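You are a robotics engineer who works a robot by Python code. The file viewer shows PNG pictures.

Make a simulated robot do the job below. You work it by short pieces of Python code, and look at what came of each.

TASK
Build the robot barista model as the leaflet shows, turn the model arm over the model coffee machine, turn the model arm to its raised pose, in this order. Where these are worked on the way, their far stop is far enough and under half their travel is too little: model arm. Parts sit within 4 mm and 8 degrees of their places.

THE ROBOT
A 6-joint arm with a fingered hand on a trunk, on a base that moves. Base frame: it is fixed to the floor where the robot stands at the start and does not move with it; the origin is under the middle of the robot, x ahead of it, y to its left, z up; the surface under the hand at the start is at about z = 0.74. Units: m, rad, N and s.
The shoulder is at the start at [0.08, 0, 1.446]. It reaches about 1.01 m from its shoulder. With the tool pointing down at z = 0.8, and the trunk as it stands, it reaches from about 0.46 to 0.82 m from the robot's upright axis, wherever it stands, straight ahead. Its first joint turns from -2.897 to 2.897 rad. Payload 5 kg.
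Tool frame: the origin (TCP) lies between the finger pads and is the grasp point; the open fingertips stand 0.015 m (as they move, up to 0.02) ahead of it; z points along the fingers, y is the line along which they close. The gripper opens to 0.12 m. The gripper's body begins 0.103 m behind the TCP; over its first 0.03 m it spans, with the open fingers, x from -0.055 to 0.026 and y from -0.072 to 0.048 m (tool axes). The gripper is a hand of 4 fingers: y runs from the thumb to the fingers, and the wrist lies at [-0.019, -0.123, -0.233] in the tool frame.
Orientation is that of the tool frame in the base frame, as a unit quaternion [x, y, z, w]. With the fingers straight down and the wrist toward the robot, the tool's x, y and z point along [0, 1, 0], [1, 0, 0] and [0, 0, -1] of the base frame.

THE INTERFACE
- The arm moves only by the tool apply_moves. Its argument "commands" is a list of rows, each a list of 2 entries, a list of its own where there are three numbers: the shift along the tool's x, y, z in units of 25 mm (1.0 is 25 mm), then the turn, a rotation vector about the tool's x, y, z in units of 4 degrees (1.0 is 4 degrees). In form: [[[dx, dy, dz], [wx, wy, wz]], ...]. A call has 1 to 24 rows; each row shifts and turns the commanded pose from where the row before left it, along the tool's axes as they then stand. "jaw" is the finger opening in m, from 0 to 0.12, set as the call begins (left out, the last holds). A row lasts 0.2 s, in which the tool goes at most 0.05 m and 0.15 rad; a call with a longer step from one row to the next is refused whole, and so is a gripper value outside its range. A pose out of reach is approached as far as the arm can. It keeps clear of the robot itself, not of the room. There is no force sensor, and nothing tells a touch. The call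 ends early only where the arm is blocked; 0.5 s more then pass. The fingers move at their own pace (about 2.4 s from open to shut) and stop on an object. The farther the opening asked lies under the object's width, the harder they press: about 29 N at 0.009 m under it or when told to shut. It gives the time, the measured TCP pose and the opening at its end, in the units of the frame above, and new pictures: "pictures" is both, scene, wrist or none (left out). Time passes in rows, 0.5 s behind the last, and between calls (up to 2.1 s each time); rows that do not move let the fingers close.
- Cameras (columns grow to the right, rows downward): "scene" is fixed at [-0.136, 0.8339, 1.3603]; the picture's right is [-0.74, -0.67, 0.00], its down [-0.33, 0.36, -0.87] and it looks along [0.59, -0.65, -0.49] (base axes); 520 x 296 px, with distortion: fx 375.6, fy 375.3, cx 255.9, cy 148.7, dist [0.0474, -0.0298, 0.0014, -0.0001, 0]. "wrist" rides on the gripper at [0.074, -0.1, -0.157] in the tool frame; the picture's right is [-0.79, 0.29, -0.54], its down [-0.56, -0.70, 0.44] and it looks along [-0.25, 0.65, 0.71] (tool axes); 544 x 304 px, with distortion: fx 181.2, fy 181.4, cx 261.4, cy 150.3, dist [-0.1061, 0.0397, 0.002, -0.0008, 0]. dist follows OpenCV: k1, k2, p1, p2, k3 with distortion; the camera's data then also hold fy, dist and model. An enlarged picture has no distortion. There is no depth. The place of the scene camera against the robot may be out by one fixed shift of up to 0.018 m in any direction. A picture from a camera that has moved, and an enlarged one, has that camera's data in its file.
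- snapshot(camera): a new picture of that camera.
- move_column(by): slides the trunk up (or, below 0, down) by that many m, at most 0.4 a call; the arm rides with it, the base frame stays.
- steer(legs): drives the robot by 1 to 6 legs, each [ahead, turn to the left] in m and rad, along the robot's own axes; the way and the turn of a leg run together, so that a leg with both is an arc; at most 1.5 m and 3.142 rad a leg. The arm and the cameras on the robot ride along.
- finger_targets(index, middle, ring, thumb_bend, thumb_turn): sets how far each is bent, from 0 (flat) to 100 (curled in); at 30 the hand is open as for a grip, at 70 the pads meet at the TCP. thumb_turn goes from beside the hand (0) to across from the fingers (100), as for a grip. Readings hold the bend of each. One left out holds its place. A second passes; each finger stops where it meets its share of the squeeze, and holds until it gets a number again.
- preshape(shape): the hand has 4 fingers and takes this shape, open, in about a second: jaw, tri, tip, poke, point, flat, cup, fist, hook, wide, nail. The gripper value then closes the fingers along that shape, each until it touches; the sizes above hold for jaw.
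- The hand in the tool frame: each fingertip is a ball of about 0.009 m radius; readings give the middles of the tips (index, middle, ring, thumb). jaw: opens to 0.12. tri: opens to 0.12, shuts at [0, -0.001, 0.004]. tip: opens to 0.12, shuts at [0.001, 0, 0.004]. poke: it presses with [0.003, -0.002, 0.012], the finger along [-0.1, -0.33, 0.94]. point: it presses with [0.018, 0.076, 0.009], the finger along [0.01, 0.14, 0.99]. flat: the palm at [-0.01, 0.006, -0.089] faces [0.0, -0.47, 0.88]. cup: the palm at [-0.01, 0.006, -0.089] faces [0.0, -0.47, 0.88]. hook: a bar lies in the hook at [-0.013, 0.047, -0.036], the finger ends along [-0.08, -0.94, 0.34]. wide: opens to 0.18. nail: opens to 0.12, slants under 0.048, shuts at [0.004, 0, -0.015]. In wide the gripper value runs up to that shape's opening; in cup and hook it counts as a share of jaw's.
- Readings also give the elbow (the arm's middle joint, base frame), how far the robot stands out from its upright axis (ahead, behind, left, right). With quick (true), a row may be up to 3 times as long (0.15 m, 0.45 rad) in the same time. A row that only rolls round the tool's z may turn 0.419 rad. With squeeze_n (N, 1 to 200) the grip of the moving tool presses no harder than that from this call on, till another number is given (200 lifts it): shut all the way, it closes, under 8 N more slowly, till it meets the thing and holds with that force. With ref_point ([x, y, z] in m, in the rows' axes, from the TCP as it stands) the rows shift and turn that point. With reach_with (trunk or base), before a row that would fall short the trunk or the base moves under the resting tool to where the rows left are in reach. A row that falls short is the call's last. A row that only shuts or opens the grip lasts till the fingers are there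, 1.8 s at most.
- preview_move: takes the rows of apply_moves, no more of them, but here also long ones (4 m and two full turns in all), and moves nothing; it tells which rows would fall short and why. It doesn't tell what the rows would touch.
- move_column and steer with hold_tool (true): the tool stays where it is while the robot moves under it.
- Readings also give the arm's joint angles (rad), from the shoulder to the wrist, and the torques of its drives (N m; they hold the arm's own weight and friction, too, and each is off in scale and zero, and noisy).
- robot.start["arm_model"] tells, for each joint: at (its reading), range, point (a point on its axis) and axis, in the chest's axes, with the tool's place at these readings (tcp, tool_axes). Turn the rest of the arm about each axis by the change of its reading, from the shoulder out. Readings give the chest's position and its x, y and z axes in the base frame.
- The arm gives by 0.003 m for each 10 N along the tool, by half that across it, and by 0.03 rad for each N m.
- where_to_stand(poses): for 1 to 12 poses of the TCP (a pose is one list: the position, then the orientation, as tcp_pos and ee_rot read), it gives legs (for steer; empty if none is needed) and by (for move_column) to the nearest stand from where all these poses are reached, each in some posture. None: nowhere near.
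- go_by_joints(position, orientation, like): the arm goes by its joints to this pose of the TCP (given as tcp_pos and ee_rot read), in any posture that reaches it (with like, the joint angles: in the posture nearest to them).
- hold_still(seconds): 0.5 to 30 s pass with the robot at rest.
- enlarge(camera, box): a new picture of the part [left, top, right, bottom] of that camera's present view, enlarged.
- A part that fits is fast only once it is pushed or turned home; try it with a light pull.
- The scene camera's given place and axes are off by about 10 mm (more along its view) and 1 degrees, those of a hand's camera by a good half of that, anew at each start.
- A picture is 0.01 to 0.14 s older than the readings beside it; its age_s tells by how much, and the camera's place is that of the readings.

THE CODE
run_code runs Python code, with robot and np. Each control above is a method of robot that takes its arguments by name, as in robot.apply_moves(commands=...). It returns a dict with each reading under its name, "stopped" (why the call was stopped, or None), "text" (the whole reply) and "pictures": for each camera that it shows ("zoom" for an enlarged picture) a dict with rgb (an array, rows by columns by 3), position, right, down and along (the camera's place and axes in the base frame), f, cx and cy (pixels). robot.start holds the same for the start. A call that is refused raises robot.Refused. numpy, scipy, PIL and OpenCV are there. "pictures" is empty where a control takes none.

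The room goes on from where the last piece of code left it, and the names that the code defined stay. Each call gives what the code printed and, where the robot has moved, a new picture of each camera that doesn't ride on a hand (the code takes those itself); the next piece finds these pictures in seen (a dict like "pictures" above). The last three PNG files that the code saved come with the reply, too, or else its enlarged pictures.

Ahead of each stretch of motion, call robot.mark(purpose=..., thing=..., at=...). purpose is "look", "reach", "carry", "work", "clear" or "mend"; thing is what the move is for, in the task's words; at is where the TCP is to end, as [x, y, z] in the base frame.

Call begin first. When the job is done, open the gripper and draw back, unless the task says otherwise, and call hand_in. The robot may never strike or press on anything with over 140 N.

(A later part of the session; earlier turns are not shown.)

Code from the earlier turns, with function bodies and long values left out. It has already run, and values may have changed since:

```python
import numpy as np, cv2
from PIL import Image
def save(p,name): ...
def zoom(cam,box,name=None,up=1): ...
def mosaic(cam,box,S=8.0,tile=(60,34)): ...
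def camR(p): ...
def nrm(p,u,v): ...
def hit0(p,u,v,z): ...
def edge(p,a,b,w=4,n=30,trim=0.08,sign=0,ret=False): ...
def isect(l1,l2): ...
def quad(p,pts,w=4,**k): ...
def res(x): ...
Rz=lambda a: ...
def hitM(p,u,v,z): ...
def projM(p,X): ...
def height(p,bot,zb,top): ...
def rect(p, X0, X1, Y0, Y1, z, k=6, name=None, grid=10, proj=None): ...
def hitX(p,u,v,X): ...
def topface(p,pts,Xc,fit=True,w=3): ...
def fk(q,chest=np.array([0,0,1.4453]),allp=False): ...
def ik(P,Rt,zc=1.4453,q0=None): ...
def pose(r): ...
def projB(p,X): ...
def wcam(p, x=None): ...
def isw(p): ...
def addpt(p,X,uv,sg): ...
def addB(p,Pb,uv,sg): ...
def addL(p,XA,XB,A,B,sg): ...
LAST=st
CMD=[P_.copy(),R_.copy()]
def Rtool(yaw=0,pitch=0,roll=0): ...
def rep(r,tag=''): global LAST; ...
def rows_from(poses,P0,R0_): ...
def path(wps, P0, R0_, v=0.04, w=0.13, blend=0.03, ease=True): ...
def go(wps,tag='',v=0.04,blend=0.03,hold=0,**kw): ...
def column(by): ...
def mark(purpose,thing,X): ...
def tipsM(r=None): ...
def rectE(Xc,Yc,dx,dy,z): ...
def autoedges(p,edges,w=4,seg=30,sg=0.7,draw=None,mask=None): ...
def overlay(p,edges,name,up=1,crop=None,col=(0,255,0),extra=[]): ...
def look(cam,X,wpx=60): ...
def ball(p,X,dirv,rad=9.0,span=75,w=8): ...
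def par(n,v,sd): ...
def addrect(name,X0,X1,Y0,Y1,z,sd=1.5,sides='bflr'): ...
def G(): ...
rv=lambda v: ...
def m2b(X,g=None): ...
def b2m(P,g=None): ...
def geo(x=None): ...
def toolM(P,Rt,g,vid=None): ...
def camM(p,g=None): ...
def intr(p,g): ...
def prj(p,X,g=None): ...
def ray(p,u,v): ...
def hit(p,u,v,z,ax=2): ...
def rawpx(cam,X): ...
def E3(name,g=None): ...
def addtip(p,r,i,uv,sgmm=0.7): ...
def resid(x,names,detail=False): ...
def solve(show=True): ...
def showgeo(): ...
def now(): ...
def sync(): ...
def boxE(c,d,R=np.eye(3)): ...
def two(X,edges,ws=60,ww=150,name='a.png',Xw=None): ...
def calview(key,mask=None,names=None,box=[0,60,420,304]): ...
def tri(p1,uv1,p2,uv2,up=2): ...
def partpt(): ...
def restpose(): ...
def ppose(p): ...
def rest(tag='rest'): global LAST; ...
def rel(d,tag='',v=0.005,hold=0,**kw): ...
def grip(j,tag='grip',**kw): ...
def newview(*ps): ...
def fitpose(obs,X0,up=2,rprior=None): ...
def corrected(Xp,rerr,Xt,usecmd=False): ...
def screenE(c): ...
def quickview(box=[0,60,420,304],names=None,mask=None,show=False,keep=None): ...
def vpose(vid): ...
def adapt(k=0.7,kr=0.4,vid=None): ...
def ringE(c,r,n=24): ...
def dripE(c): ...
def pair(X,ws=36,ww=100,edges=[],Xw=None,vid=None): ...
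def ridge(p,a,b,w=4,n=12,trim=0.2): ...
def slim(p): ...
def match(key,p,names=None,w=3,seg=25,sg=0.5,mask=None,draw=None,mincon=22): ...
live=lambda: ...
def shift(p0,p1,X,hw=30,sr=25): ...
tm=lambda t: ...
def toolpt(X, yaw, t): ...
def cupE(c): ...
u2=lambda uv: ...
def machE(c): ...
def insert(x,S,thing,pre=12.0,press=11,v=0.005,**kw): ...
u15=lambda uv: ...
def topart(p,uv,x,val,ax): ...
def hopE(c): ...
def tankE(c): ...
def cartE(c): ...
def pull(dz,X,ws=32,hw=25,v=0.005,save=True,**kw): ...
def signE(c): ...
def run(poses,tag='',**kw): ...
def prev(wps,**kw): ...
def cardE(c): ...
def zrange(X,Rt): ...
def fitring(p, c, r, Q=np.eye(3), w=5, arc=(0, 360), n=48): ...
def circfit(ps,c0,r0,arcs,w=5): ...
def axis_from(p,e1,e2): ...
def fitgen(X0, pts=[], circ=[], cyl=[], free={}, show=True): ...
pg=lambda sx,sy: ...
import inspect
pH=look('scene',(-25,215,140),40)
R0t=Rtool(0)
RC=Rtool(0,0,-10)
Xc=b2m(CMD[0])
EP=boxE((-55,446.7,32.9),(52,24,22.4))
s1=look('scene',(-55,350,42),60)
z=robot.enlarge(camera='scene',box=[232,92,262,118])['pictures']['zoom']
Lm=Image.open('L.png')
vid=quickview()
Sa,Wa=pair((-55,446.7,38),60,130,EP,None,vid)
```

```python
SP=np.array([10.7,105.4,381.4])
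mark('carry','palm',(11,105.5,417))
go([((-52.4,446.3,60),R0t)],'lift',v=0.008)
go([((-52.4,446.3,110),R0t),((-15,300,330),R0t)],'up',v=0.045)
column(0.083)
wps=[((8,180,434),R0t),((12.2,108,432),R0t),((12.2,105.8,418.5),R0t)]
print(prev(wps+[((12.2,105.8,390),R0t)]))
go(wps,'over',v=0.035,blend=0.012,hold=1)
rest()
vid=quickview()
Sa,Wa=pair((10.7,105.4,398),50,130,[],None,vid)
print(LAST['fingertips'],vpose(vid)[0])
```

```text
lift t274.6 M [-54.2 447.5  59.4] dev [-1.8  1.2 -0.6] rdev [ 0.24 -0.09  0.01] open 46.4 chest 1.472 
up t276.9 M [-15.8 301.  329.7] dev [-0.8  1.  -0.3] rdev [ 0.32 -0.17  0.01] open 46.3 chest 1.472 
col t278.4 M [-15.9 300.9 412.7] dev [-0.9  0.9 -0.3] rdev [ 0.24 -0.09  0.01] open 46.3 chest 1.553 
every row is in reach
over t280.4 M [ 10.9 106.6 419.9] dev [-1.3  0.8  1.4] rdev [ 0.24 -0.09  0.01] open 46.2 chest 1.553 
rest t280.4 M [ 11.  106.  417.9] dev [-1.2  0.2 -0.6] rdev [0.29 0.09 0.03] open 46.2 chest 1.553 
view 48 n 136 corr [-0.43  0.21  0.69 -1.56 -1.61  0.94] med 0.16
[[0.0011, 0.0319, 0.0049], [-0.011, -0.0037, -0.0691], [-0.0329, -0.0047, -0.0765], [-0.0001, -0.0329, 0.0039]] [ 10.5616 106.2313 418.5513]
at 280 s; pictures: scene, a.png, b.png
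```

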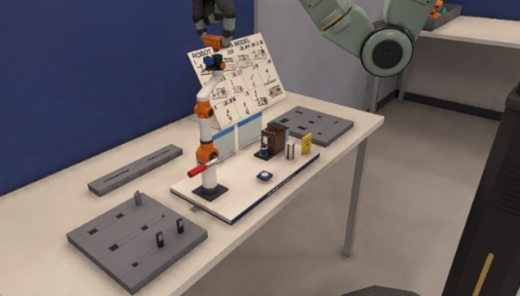

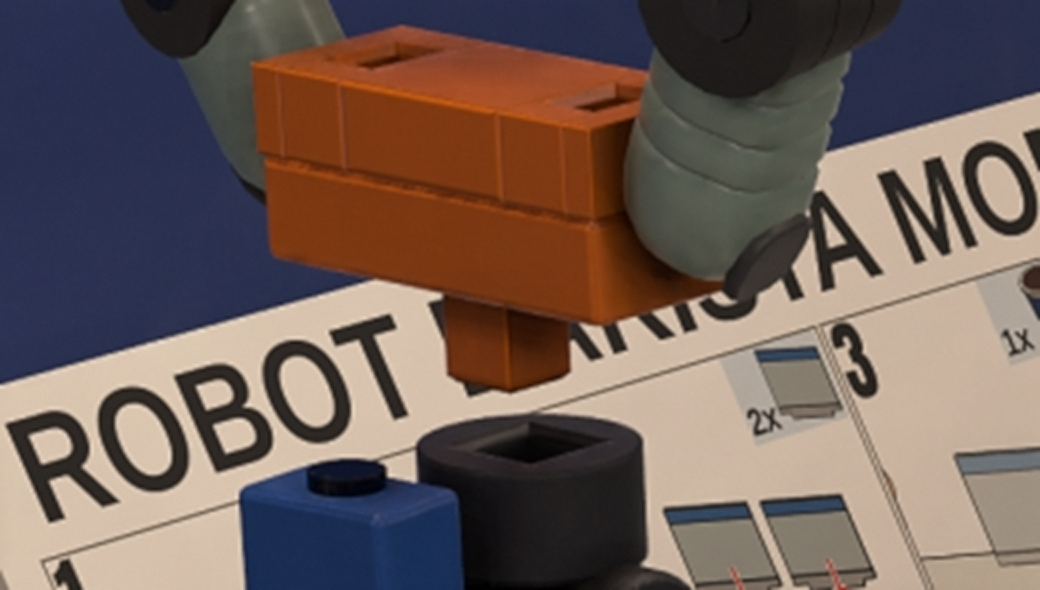

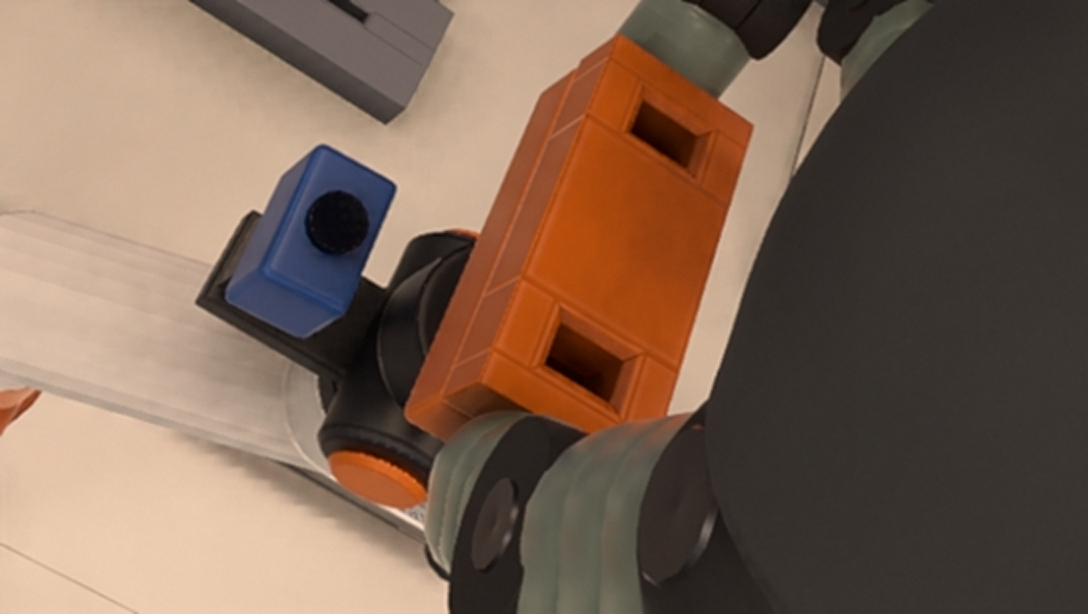

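```python
pts=[(Sa,(251,63),(26,12,22.4)),(Sa,(402,25),(26,-12,22.4)),(Sa,(589,127),(-26,12,22.4)),(Sa,(271,256),(25.7,11.7,0.1)),(Sa,(596,325),(-25.7,11.7,0.1)),
(Sa,(449,377),lambda g:(g['w'],g['w'],-g['l'])),(Sa,(508,392),lambda g:(-g['w'],g['w'],-g['l'])),(Sa,(571,374),lambda g:(-g['w'],-g['w'],-g['l'])),
(Wa,(617,35),(26,12,22.4)),(Wa,(754,124),(26,-12,22.4)),(Wa,(481,383),(-26,12,22.4)),(Wa,(403,415),(-25.7,11.7,0.1)),(Wa,(541,94),(25.7,11.7,0.1))]
x=fitgen((10.5,106,400),pts,free={'w':(5,1),'l':(11,2)})
M_=np.array([hit(Sa,*u2(uv),381.4,2) for uv in [(447,446),(529,421),(614,440),(535,465)]]); print(M_.round(1),M_.mean(0))
print('lens',tri(Sa,(346,470),Wa,(338,221)))
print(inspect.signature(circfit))
```

```text
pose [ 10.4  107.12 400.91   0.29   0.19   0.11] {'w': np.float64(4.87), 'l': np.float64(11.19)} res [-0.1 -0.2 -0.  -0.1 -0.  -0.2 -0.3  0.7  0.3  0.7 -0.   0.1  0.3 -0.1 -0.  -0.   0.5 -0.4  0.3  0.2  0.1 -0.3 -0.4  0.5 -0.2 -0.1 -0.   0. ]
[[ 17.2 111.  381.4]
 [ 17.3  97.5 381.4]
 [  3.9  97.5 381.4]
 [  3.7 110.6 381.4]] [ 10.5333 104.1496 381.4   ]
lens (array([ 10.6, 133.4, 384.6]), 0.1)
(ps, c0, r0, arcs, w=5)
at 280 s; pictures: none, as the robot has not moved
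```

```python
SP=np.array([10.3,104.9,381.7])
insert(x,SP,'palm',pre=14,press=8,v=0.004)
print(shift(pH,look('scene',(-25,215,140),40),(-25,225,140),hw=50))
vid=quickview()
Sa,Wa=pair((10.7,105.4,388),50,130,[],None,vid)
```

```text
press t282.5 M [ 11.2 103.2 398.3] dev [-0.8 -0.5  7. ] rdev [ 0.36 -0.37  0.12] open 46.2 chest 1.554 
  tq [-0.57, 10.71, 0.41, 1.8, 0.42, 0.29, -0.03] [[1.1, 31.9, 4.9], [-11.0, -3.7, -69.1], [-0.1, -32.9, 3.9]]
rest t282.5 M [ 11.4 103.3 398.4] dev [-0.7 -0.4  7.1] rdev [ 0.35 -0.38  0.11] open 46.2 chest 1.554 
  expected seat TCP z 399.3
rise 0.25 mm (px -0.3 -1.1, ncc 1.00)
view 49 n 131 corr [-0.47 -0.26 -0.83 -1.51 -0.98  0.13] med 0.15
at 283 s; pictures: scene, a.png, b.png
```

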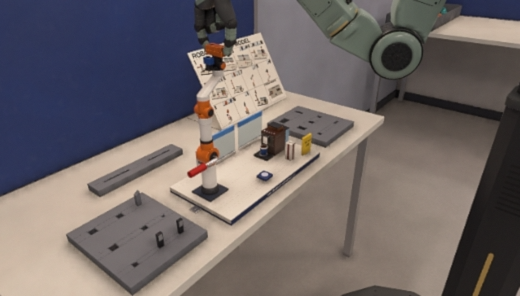

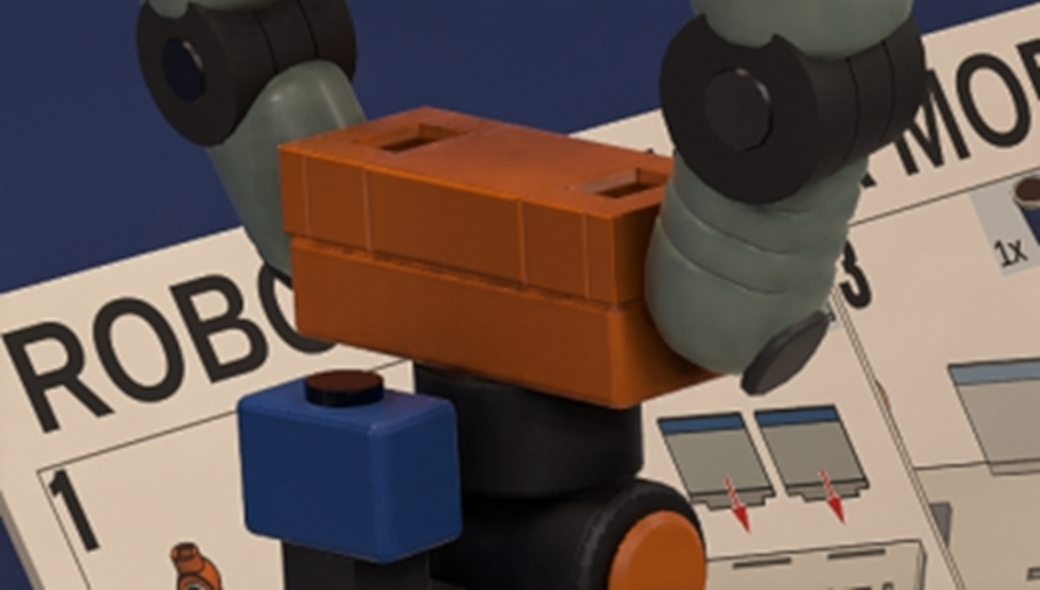

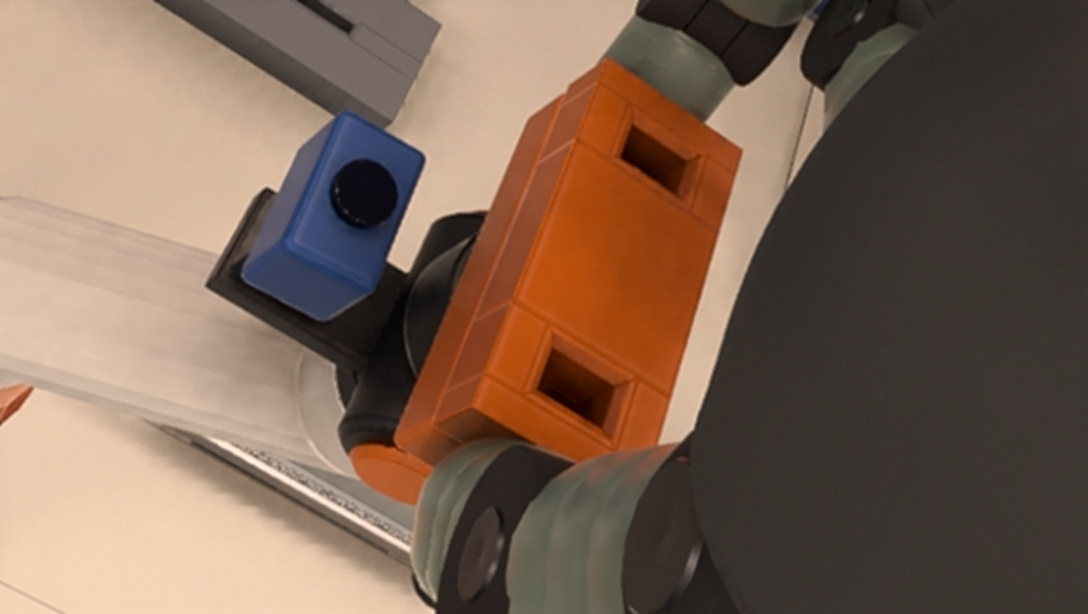

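```python
pts=[(Sa,(279,147),(26,12,22.4)),(Sa,(426,107),(26,-12,22.4)),(Sa,(612,218),(-26,12,22.4)),(Sa,(298,334),(25.7,11.7,0.1)),(Sa,(620,409),(-25.7,11.7,0.1)),
(Wa,(606,59),(26,12,22.4)),(Wa,(743,150),(26,-12,22.4)),(Wa,(471,405),(-26,12,22.4)),(Wa,(393,442),(-25.7,11.7,0.1)),(Wa,(530,117),(25.7,11.7,0.1))]
x2=fitgen(SP,pts)
print('lens',tri(Sa,(344,381),Wa,(366,191)))
if x2[2]<382.2:
    mark('work','palm',b2m(CMD[0])+[0,0,9])
    print(pull(9.0,(22,110,402),ws=44,hw=22))
```

```text
pose [ 10.95 103.36 380.95  -0.1   -0.01  -0.  ] {} res [-0.1 -0.2  0.1 -0.3 -0.1 -0.2 -0.3  0.8  0.2  0.8  0.4 -0.4  0.4 -0.   0.2 -0.1 -0.4  0.3 -0.3  0.3]
lens (array([ 10.8, 132.7, 384.5]), 0.1)
pull t283.4 M [ 10.8 103.9 399.1] dev [-1.3  0.3 -1.2] rdev [ 0.04 -0.04  0.12] open 46.1 chest 1.554 
   tq [-1.87, 17.18, -0.1, 6.41, -0.59, 1.29, 0.11] tips [[1.6, 31.0, 4.8], [-11.0, -3.7, -69.1], [-0.1, -32.9, 3.9]]
rest t283.4 M [ 13.  104.2 399.2] dev [ 1.   0.6 -1.1] rdev [ 0.05 -0.02  0.23] open 46.1 chest 1.554 
rise 0.13 mm (px -3.1 -0.5, ncc 0.98)
True
at 283 s; pictures: scene, a.png
```

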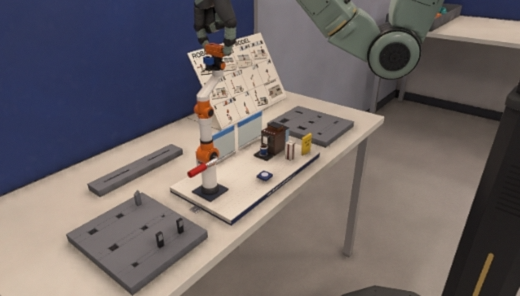

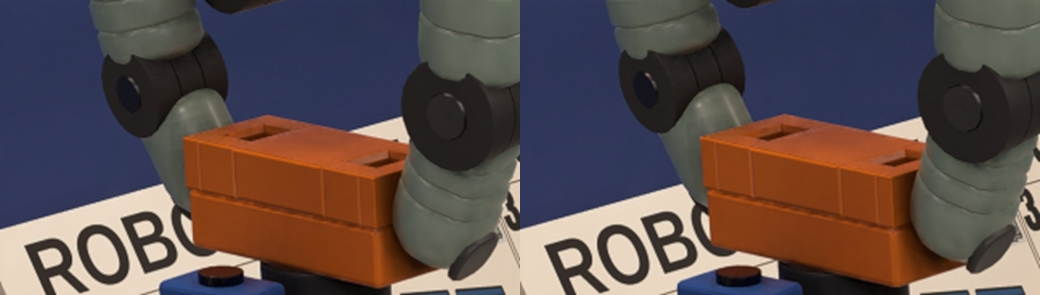

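```python
Xc=b2m(CMD[0])
mark('clear','palm',Xc+[0,0,28])
grip(0.064,'open',squeeze_n=200)
mark('reach','finger',(-55,379.6,84))
wps=[(Xc+[0,2,26],R0t),((0,220,420),R0t),((-53,379,240),R0t)]
print(prev(wps+[((-53,379,57),R0t)]))
go(wps[:1]+[((6,150,426),R0t)],'up',v=0.04,blend=0.012)
go(wps[1:]+[((-53,379,85),R0t)],'over',v=0.045,jaw=0.026,hold=1)
rest()
vid=quickview()
Sa,Wa=pair((-55,379.6,55),50,110,boxE((-55,379.6,40.85),(7,12,38.3)),None,vid)
print(LAST['fingertips'],vpose(vid)[0])
```

```text
open t284.9 M [ 11.  103.9 399.5] dev [-1.1  0.3 -0.8] rdev [ 0.04 -0.2   0.12] open 63.7 chest 1.554 
   tips [[-0.3, 39.6, 4.5], [-10.6, -4.3, -56.1], [-0.2, -43.2, 3.0]] [48.0, 93.0, 96.0, 48.0, 100.0]
every row is in reach
up t286.0 M [  4.2 150.4 425.8] dev [-1.8  0.4 -0.2] rdev [ 0.08 -0.08  0.01] open 63.7 chest 1.554 
over t288.9 M [-54.2 380.2  85.9] dev [-1.2  1.2  0.9] rdev [ 0.16 -0.    0.01] open 25.6 chest 1.554 
rest t288.9 M [-53.7 378.3  86.6] dev [-0.7 -0.7  1.6] rdev [0.11 0.09 0.06] open 25.6 chest 1.554 
view 50 n 56 corr [-0.55  1.2  -1.17  1.34 -2.55  0.38] med 0.12
[[0.0014, 0.022, 0.0047], [-0.0126, -0.0038, -0.0564], [-0.033, -0.0092, -0.0643], [0.0003, -0.0223, 0.0046]] [-54.1995 379.4642  85.4379]
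at 289 s; pictures: scene, a.png, b.png
```

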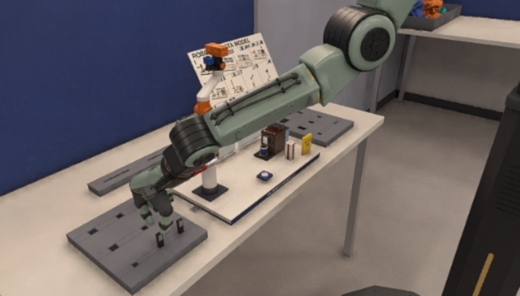

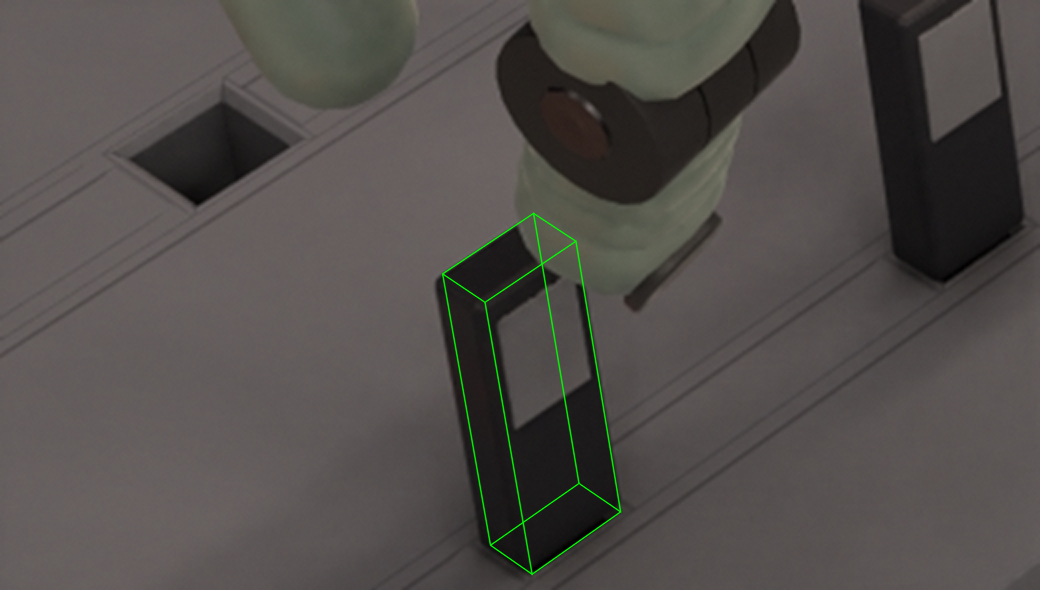

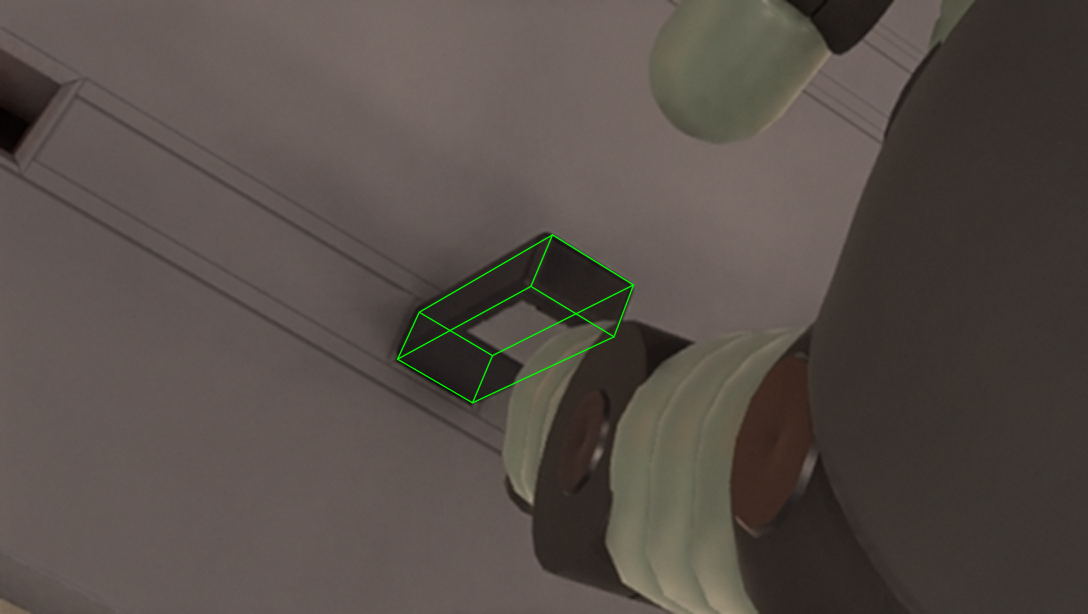

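```python
mark('reach','finger',(-54.7,379.5,57.5))
go([((-53.6,379.0,57.2),R0t)],'down',v=0.015,hold=1)
grip(0.0,'grip',squeeze_n=18)
rest()
vid=quickview()
EF1=boxE((-54.7,380,40.85),(7.5,13,38.3))
Sa,Wa=pair((-55,379.6,50),50,100,EF1+boxE((-54.7+34.3,380,40.85),(7.5,13,38.3))+boxE((-54.7-34.3,380,40.85),(7.5,13,38.3)),None,vid)
print(LAST['fingertips'],vpose(vid)[0])
```

```text
down t289.9 M [-54.2 379.5  58.5] dev [-0.6  0.5  1.3] rdev [ 0.24 -0.09  0.01] open 25.6 chest 1.554 
grip t291.6 M [-54.8 380.1  57.1] dev [-1.2  1.1 -0.1] rdev [ 0.16 -0.   -0.15] open 3.9 chest 1.554 
   tips [[6.4, 10.4, 5.3], [-10.9, -3.6, -62.7], [0.8, -9.9, 3.4]] [69.0, 97.0, 98.0, 69.0, 100.0]
rest t291.6 M [-53.4 379.   57. ] dev [ 0.2 -0.  -0.2] rdev [ 0.16 -0.08  0.08] open 3.9 chest 1.554 
view 51 n 50 corr [-1.34 -0.24  0.3   0.21 -0.3  -0.98] med 0.15
[[0.0064, 0.0104, 0.0053], [-0.0109, -0.0036, -0.0627], [-0.033, -0.0082, -0.0706], [0.0008, -0.0099, 0.0034]] [-54.7675 378.7116  57.3411]
at 292 s; pictures: scene, a.png, b.png
```

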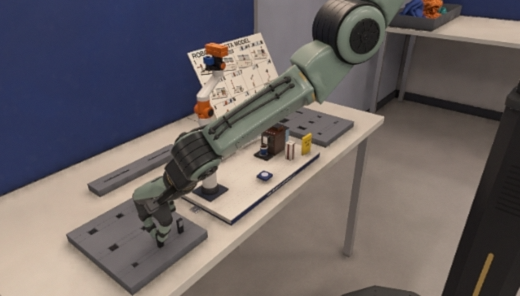

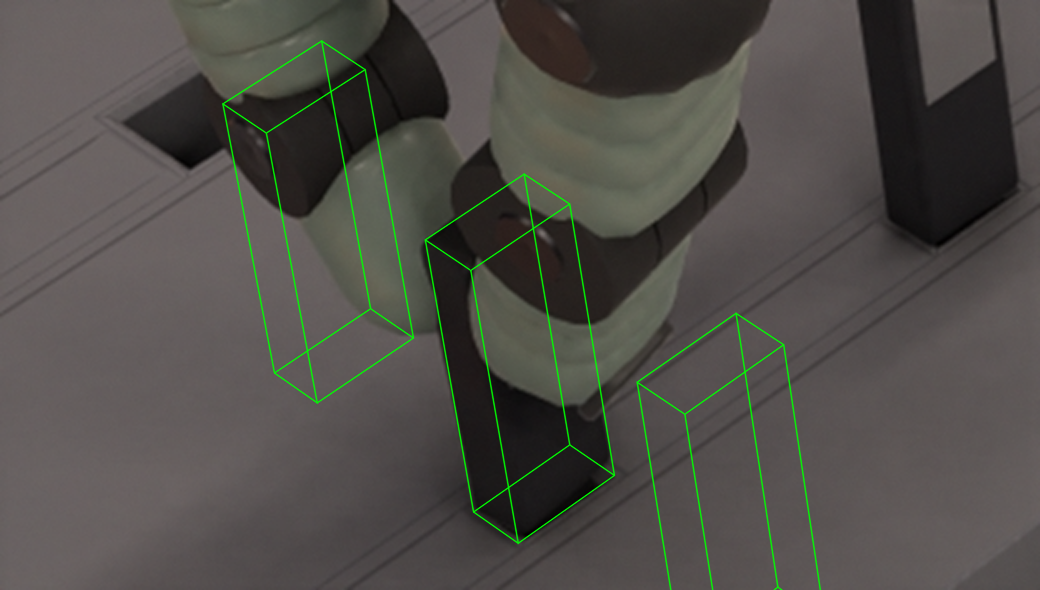

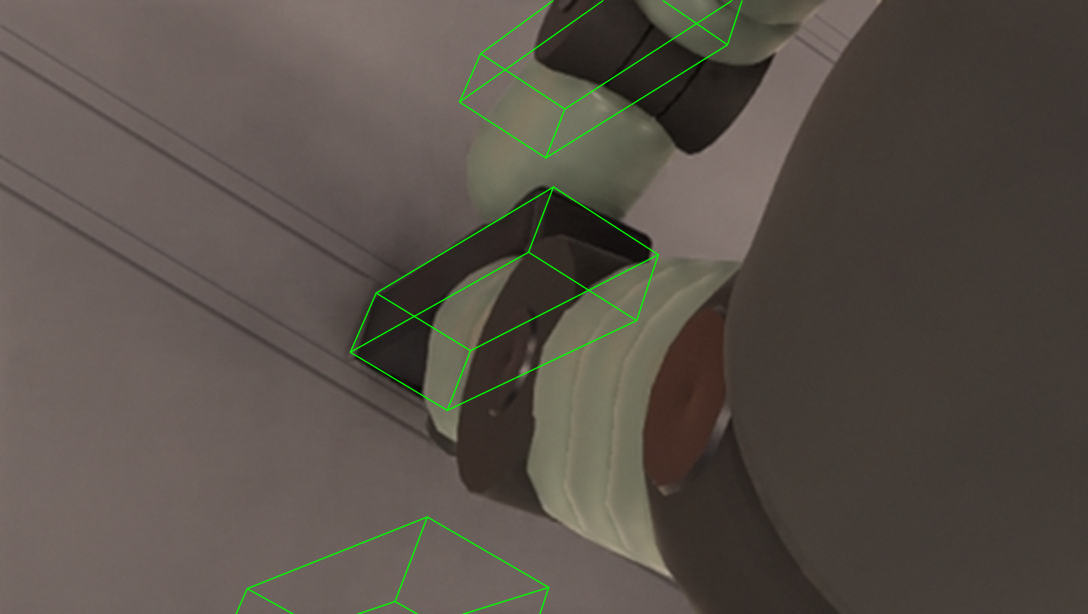

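```python
def sph(p,C,r):
    Cc=camM(p)[0]; d=np.array(C)-Cc; d/=np.linalg.norm(d); a=np.cross(d,[0,0,1.]); a/=np.linalg.norm(a); b=np.cross(d,a)
    P=[np.array(C)+r*(np.cos(t)*a+np.sin(t)*b) for t in np.linspace(0,2*np.pi,25)]; return list(zip(P[:-1],P[1:]))
Pm,Rm=vpose(vid)
T=np.array(LAST['fingertips'])*1e3
ci=Pm+Rm@T[0]; ct=Pm+Rm@T[3]; print(ci,ct)
Sa,Wa=pair((-52,380,52),30,64,[],None,vid)
Image.fromarray(overlay(Sa,sph(Sa,ci,9)+sph(Sa,ct,9)+EF1,None,up=2)).save('a.png');Image.fromarray(overlay(Wa,sph(Wa,ci,9)+sph(Wa,ct,9)+EF1,None,up=2)).save('b.png')
```

```text
[-44.3615 385.132   52.0777] [-64.6621 379.5172  53.9268]
at 292 s; pictures: a.png, b.png
```

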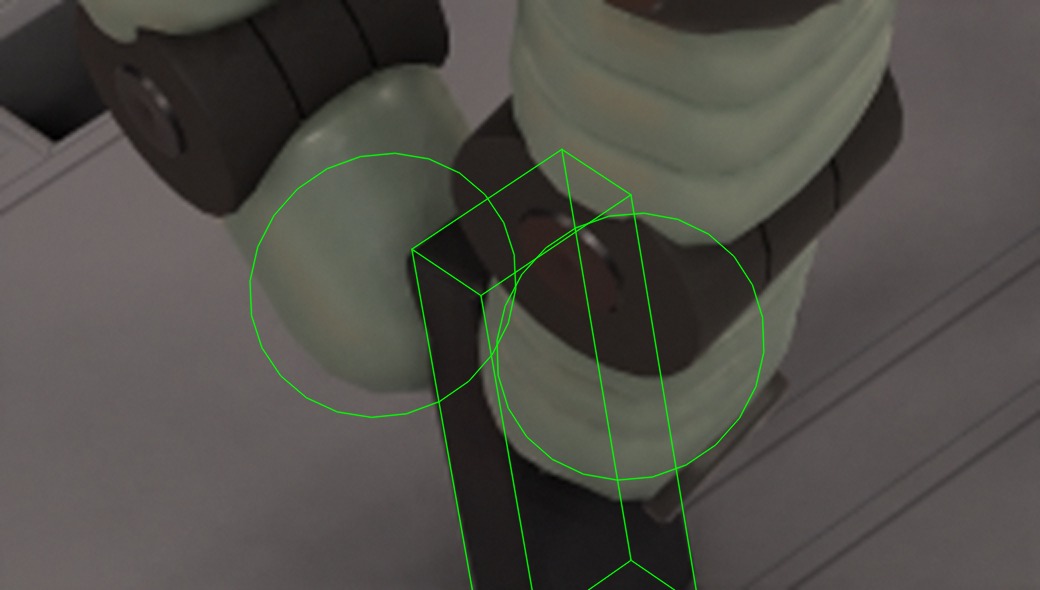

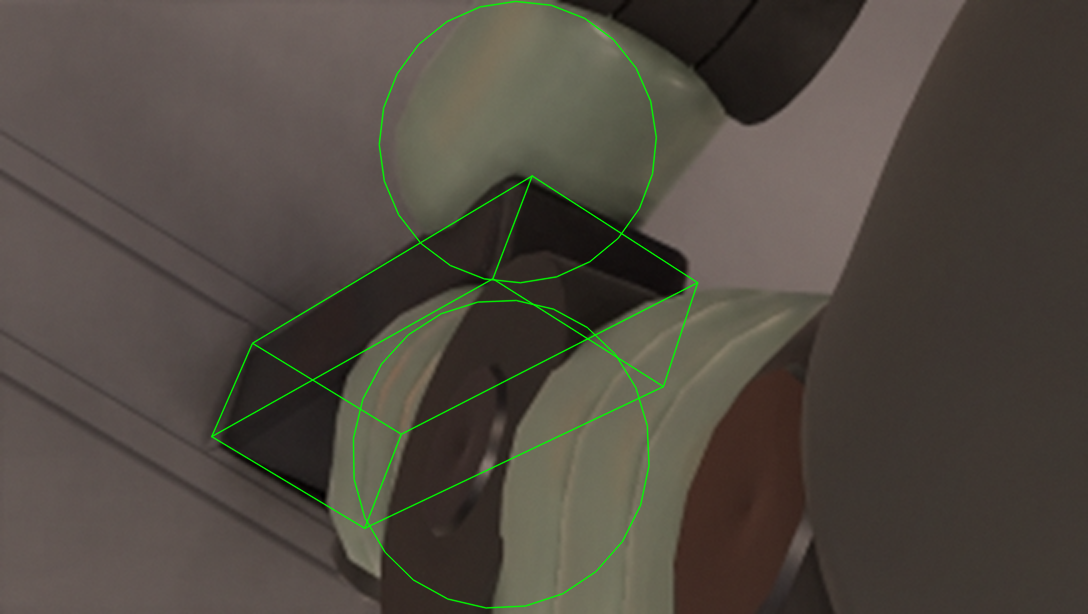

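```python
SF1=np.array([-6.4,103.9,403.5])
wps=[((-53.6,379,130),R0t),((-25,260,380),R0t),((-7,160,458),R0t),((-5.0,103.5,456),R0t)]
pv=prev([((-53.6,379,78),R0t)]+wps+[((-5,103.5,430),R0t)]); print(pv)
if 'every row' in pv:
    mark('carry','finger',(-6.4,103.5,456))
    go([((-53.6,379.0,76),R0t)],'lift',v=0.008)
    go(wps,'over',v=0.042,blend=0.025,hold=1)
    rest()
    vid=quickview()
    Sa,Wa=pair((-2,104,428),60,120,[],None,vid)
    print(LAST['fingertips'],vpose(vid)[0],LAST['joint angles'])
```

```text
every row is in reach
lift t293.0 M [-55.1 380.3  77.6] dev [-1.5  1.3  1.6] rdev [ 0.24 -0.25  0.01] open 2.6 chest 1.554 
over t296.5 M [ -5.2 104.  455.2] dev [-0.2  0.5 -0.8] rdev [ 0.24 -0.09  0.17] open 2.7 chest 1.554 
rest t296.5 M [ -5.8 103.8 455.9] dev [-0.8  0.3 -0.1] rdev [0.22 0.13 0.04] open 2.7 chest 1.554 
view 52 n 154 corr [ 0.2   0.16 -0.65 -0.13 -2.99  1.42] med 0.17
[[0.0055, 0.0092, 0.0047], [-0.0106, -0.0029, -0.069], [-0.0333, -0.0039, -0.0765], [0.0032, -0.0097, 0.0029]] [ -5.5542 103.9702 455.2418] [-0.581, 0.241, 0.0, 2.313, -0.326, -1.953, 0.305]
at 296 s; pictures: scene, a.png, b.png
```

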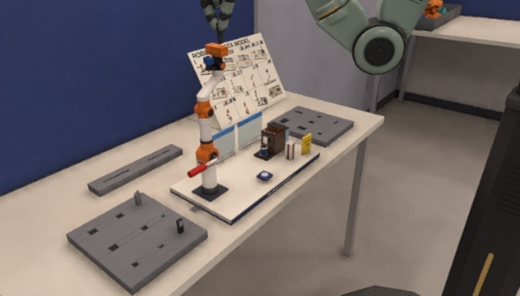

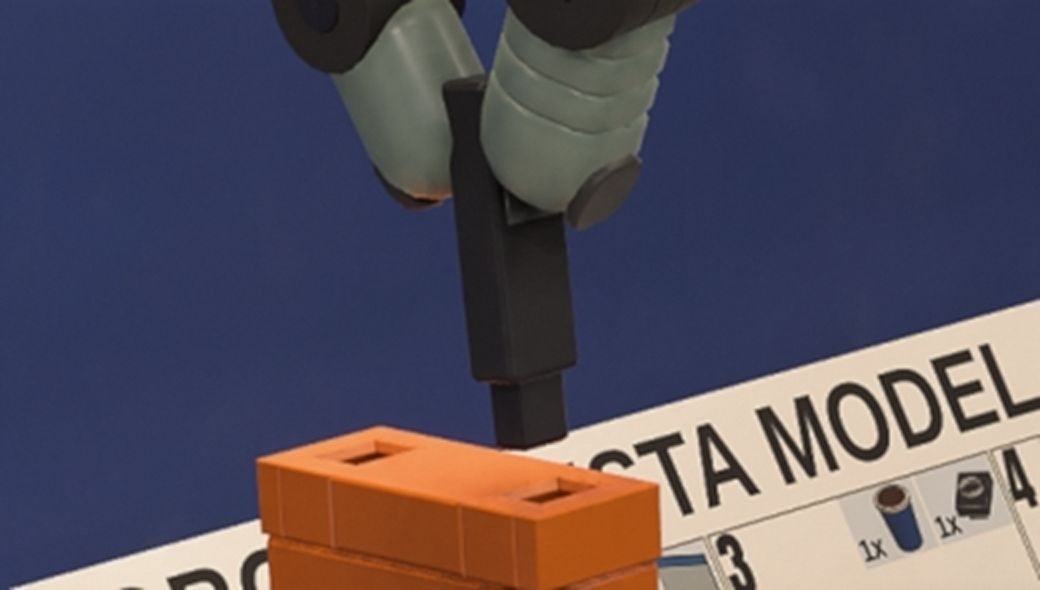

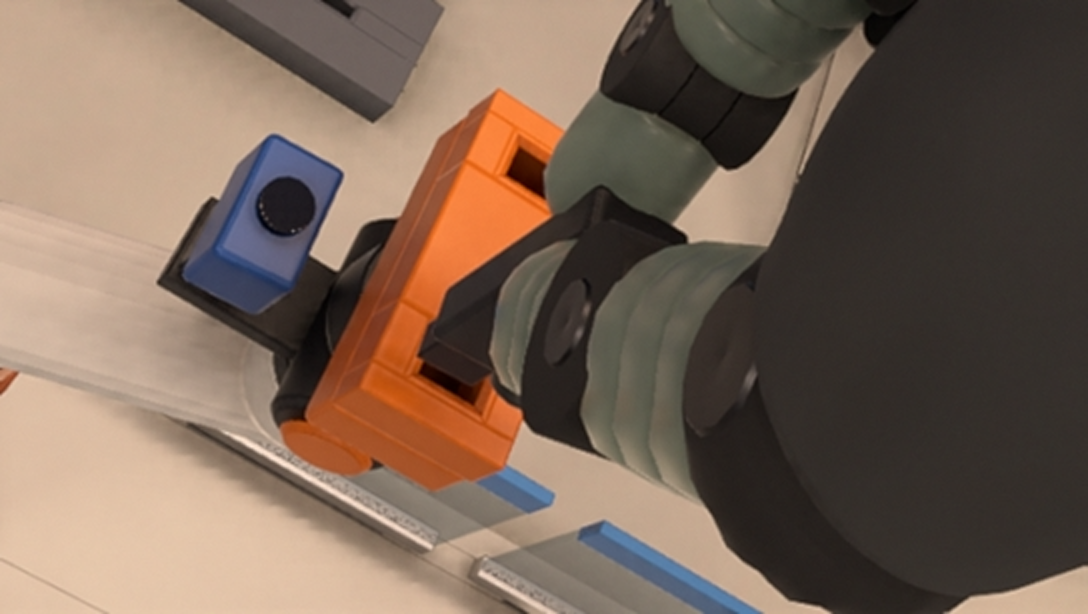

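```python
S1,W1=Sa,Wa
Sb=look('scene',(-6,104,413),26); Wb=look('wrist',(-6,105,412),50); Wb['vid']=vid; Sb['vid']=vid
def bright(im,g=0.55): return (255*(np.asarray(im)/255.)**g).astype(np.uint8)
Image.fromarray(bright(overlay(Sb,[],None,up=2))).save('a.png');Image.fromarray(bright(overlay(Wb,[],None,up=2))).save('b.png')
```

```text
at 296 s; pictures: a.png, b.png
```

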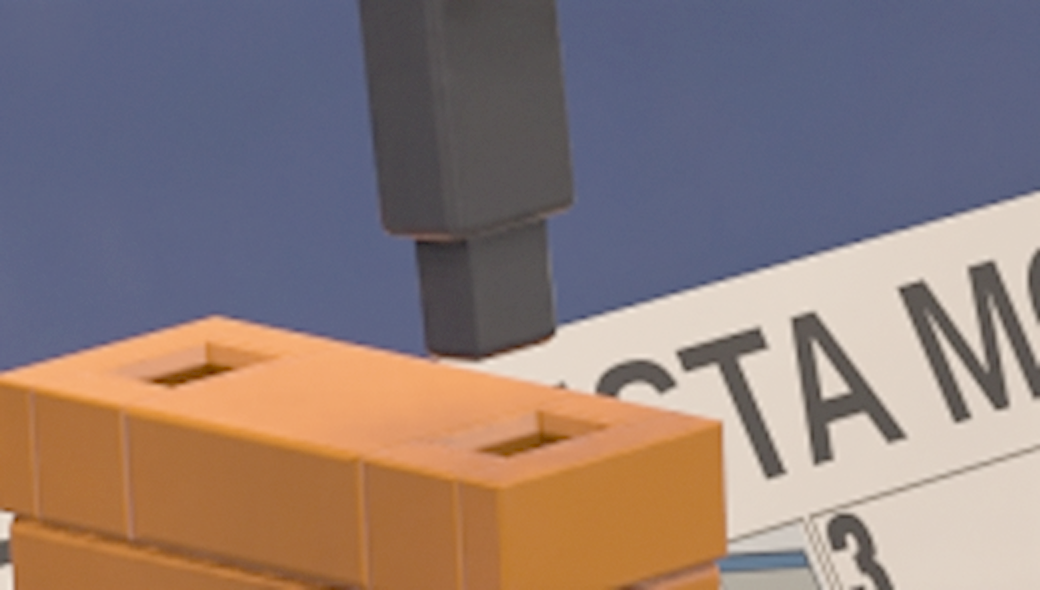

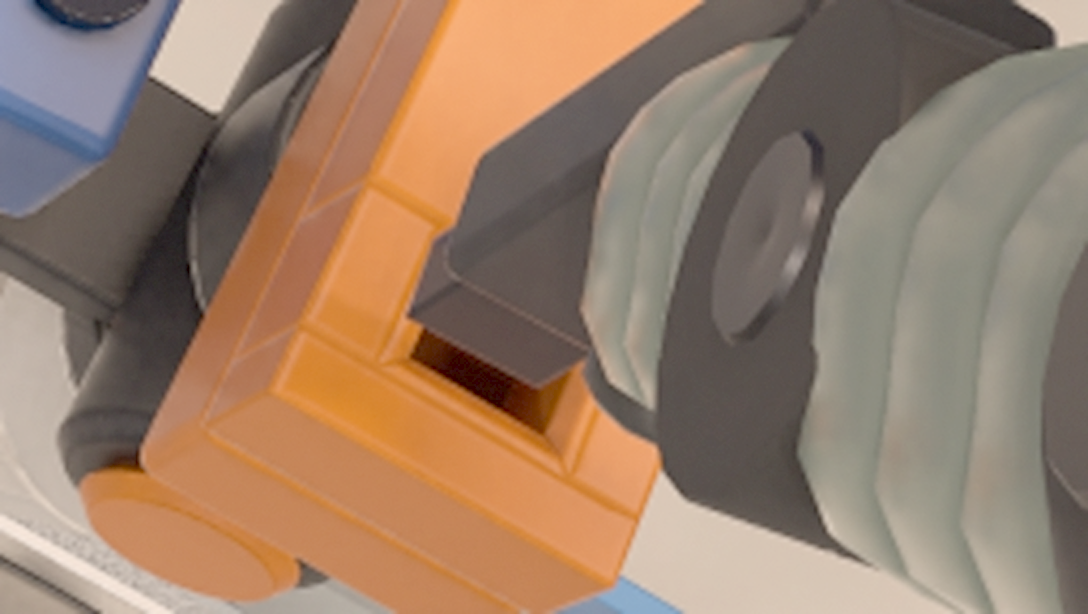

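```python
ptsP=[(Sb,(217,315),(26,-12,22.4)),(Sb,(502,486),(-26,12,22.4)),(Sb,(722,421),(-26,-12,22.4)),(S1,(257,459),(26,12,22.4)),
(Wb,(272,390),(-26,12,22.4)),(Wb,(614,583),(-26,-12,22.4)),(W1,(499,89),(26,12,22.4))]
xp=fitgen((10.7,104,381),ptsP)
print('mouth FL',tri(Sb,(502,457),Wb,(382,363)),'FR',tri(Sb,(609,425),Wb,(566,473)))
print([topart(Wb,uv,xp,22.4,2).round(1) for uv in [(382,363),(566,473)]])
F=lambda sx,sy,z:(lambda g:(sx*g['a'],sy*g['b'],z)); Pg=lambda sx,sy:(lambda g:(sx*g['c'],sy*g['d'],-g['l']))
pts=[(Sb,(382,234),F(1,1,0)),(Sb,(452,241),F(-1,1,0)),(Sb,(576,208),F(-1,-1,0)),(Sb,(427,353),Pg(1,1)),(Sb,(479,360),Pg(-1,1)),(Sb,(556,337),Pg(-1,-1)),
(Wb,(481,157),F(1,1,0)),(Wb,(442,264),F(-1,1,0)),(Wb,(437,238),Pg(1,1)),(Wb,(409,316),Pg(-1,1)),(Wb,(536,388),Pg(-1,-1)),
(S1,(443,85),F(1,1,38.2)),(W1,(602,185),F(1,1,38.2)),(W1,(690,236),F(1,-1,38.2))]
x=fitgen((-6,106,420),pts,free={'a':(3.6,.5),'b':(6.3,.5),'c':(2.5,1),'d':(4.5,1),'l':(9,2)})
print('peg FL',tri(Sb,(479,360),Wb,(409,316)),'FR',tri(Sb,(556,337),Wb,(536,388)))
```

```text
pose [ 11.06 103.55 380.93   0.08  -0.14   0.22] {} res [-0.   0.  -0.1  0.   0.2 -0.  -0.   0.1 -0.1 -0.1  0.1  0.3  0.1 -0.2]
mouth FL (array([-10.5, 110.2, 403.6]), 0.3) FR (array([-10. ,  97.5, 403.3]), 1.5)
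[array([-21.5,   6.6,  22.4]), array([-21.6,  -6.5,  22.4])]
pose [ -7.18 107.91 419.54   0.49   4.18   2.32] {'a': np.float64(3.38), 'b': np.float64(6.56), 'c': np.float64(2.53), 'd': np.float64(4.31), 'l': np.float64(8.72)} res [ 0.4  0.2  0.4  0.1  0.   0.1  0.1  0.1  0.1 -0.   0.2 -0.  -0.  -0.1 -0.  -0.2  0.  -0.2 -0.1 -0.1 -0.1 -0.3  0.1 -0.8 -0.1 -0.3 -0.   0.  -0.1  0.2  0.
 -0.1 -0. ]
peg FL (array([-10.5, 112.1, 411. ]), 0.3) FR (array([-10.2, 103.5, 411. ]), 0.5)
at 296 s; pictures: none, as the robot has not moved
```

```python
SF1=np.array([-6.15,103.5,403.4])
pH2=look('scene',(-25,215,140),40)
insert(x,SF1,'finger',pre=11.5,press=7,v=0.004)
print(shift(pH,look('scene',(-25,215,140),40),(-25,225,140),hw=50))
vid=quickview()
Sa,Wa=pair((-4,104,422),48,90,[],None,vid)
Image.fromarray(bright(overlay(Sa,[],None,up=2),0.7)).save('a.png');Image.fromarray(bright(overlay(Wa,[],None,up=2),0.7)).save('b.png')
```

```text
press t298.3 M [ -6.9  99.4 438.3] dev [-0.1  0.   5.3] rdev [ 0.35 -0.36  0.  ] open 2.9 chest 1.552 
  tq [-0.82, 10.3, 0.2, 3.1, 0.33, -0.12, 0.1] [[5.5, 9.2, 4.7], [-10.6, -2.9, -69.0], [3.2, -9.7, 2.9]]
rest t298.3 M [ -7.1  98.7 437.9] dev [-0.3 -0.7  4.9] rdev [ 0.31 -0.29  0.14] open 2.9 chest 1.552 
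  expected seat TCP z 440.0
rise 0.29 mm (px -1.1 -1.2, ncc 1.00)
view 53 n 136 corr [-1.   -0.11  0.34 -0.28  0.5  -0.14] med 0.24
at 298 s; pictures: scene, a.png, b.png
```

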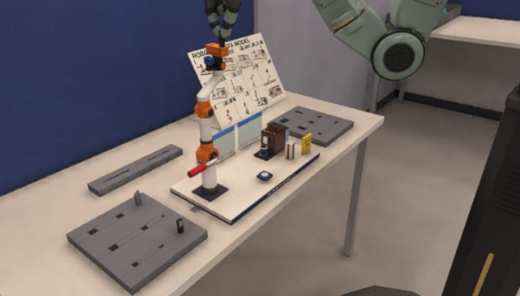

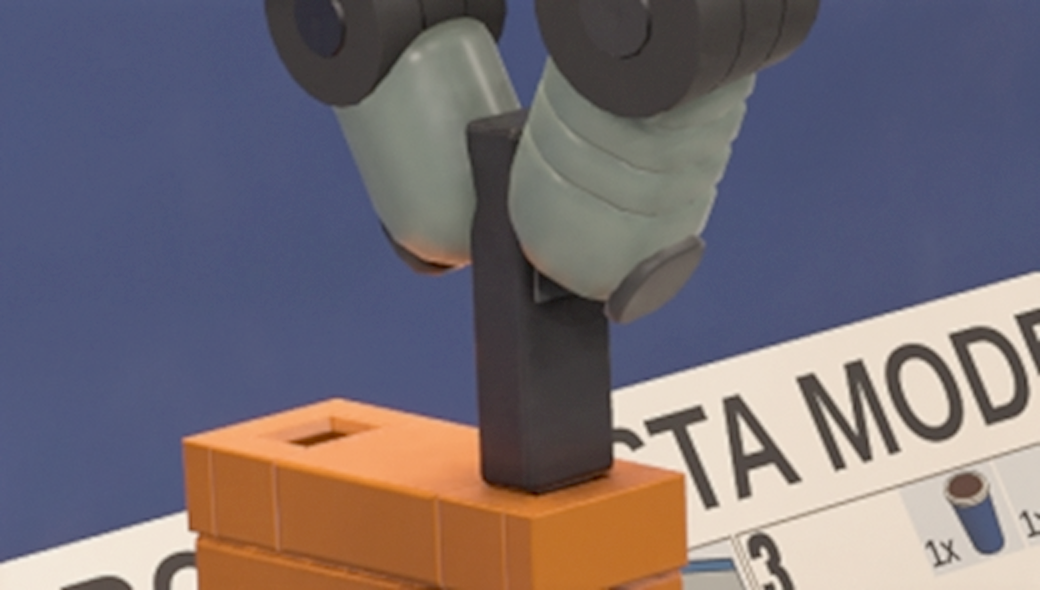

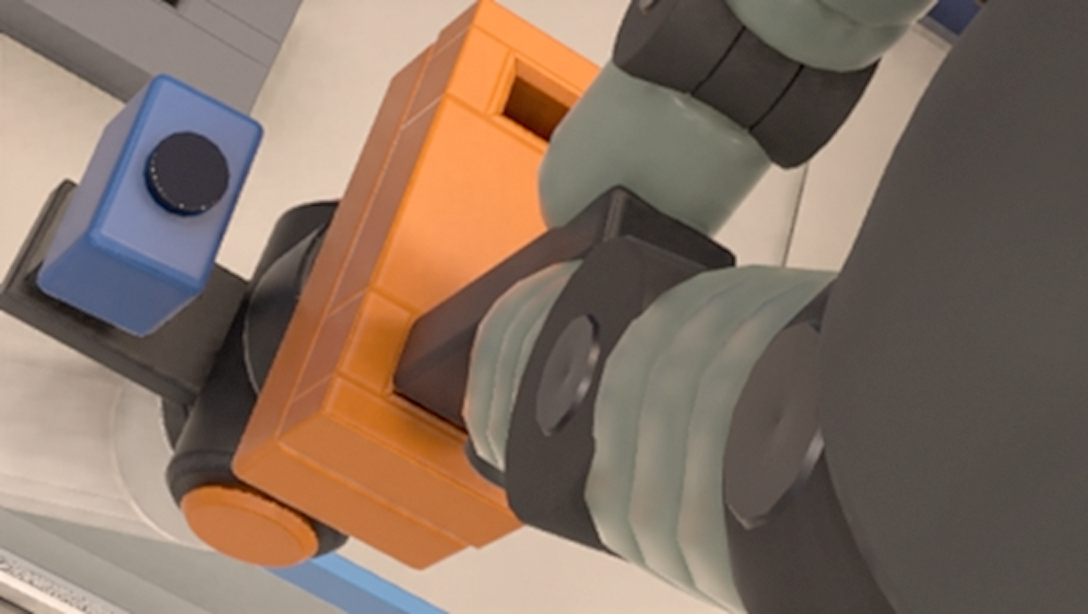

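```python
mark('work','finger',b2m(CMD[0])+[0,0,7.3])
p0=look('scene',(-6,104,420),36); rel((0,0,7.3),'pull',v=0.005,hold=1); p1=look('scene',(-6,104,420),36)
print(shift(p0,p1,(-8,106,404),hw=25),shift(p0,p1,(-3,110,440),hw=12))
Image.fromarray(bright(np.hstack([p0['rgb'],p1['rgb']]),0.7)).resize((1560,444)).save('a.png')
```

```text
pull t299.2 M [ -8.2 100.7 438.7] dev [-1.4  1.3 -1.6] rdev [0.12 0.06 0.15] open 2.9 chest 1.553 
   tq [-1.11, 16.2, -0.3, 5.41, -0.51, 1.05, 0.19] tips [[5.5, 9.2, 4.7], [-10.6, -2.9, -69.0], [3.2, -9.7, 2.9]]
rest t299.2 M [ -6.6  98.6 439.6] dev [ 0.2 -0.7 -0.6] rdev [0.1  0.21 0.18] open 2.9 chest 1.553 
rise 0.23 mm (px -2.1 -1.3, ncc 1.00) rise 0.28 mm (px -1.9 -1.8, ncc 1.00)
at 299 s; pictures: scene, a.png
```

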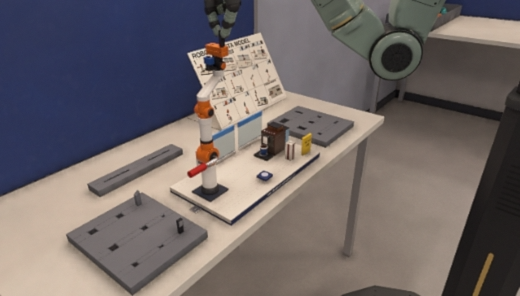

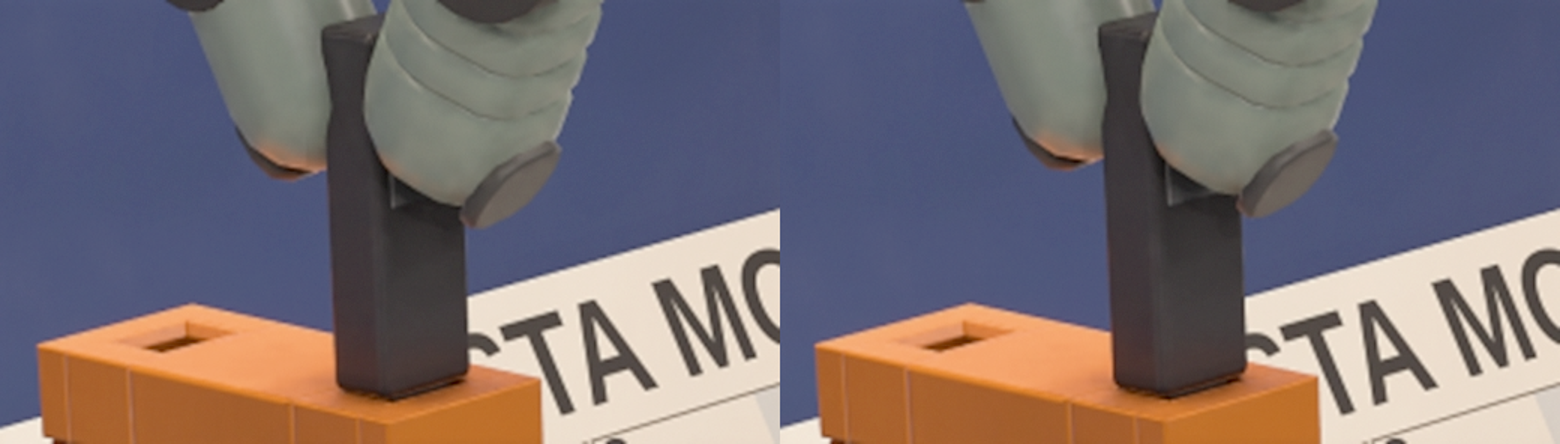

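```python
RF=Rtool(0,0,-4)
Xc=b2m(CMD[0])
wps=[(Xc+[0,40,14],CMD[1]),((-15,230,430),R0t),((-53.6,330,240),RF),((-53.6,321.6,85),RF)]
pv=prev(wps+[((-53.6,321.6,56),RF),((-53.6,330,240),RF),((10,200,455),RF),((29,102,456),RF)]); print(pv)
if 'every row' in pv:
    mark('clear','finger',Xc+[0,40,14])
    grip(0.026,'open',squeeze_n=200)
    mark('reach','finger',(-54.7,321.7,85))
    go(wps,'over',v=0.042,hold=1)
    rest()
    vid=quickview()
    EF2=boxE((-54.7,322,40.85),(7.2,13,38.3))
    Sa,Wa=pair((-55,321.7,55),50,110,EF2,None,vid)
    print(LAST['fingertips'],vpose(vid)[0])
```

```text
every row is in reach
open t300.8 M [ -8.5 100.5 439.2] dev [-1.6  1.1 -1.1] rdev [0.13 0.06 0.07] open 24.4 chest 1.553 
   tips [[1.7, 22.4, 5.2], [-11.0, -5.3, -56.7], [0.4, -23.2, 4.3]] [60.0, 93.0, 95.0, 62.0, 100.0]
over t304.2 M [-55.6 322.6  87. ] dev [-2.  1.  2.] rdev [ 0.2   0.19 -0.07] open 23.9 chest 1.553 
rest t304.2 M [-54.5 322.4  85.2] dev [-0.9  0.8  0.2] rdev [0.1  0.25 0.06] open 23.9 chest 1.553 
view 54 n 71 corr [-1.06 -1.08 -0.02  0.05 -1.68 -1.3 ] med 0.13
[[0.0007, 0.022, 0.0054], [-0.0114, -0.0035, -0.0551], [-0.0323, -0.0079, -0.0658], [0.0004, -0.0232, 0.0043]] [-55.5723 321.3329  85.1957]
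at 304 s; pictures: scene, a.png, b.png
```

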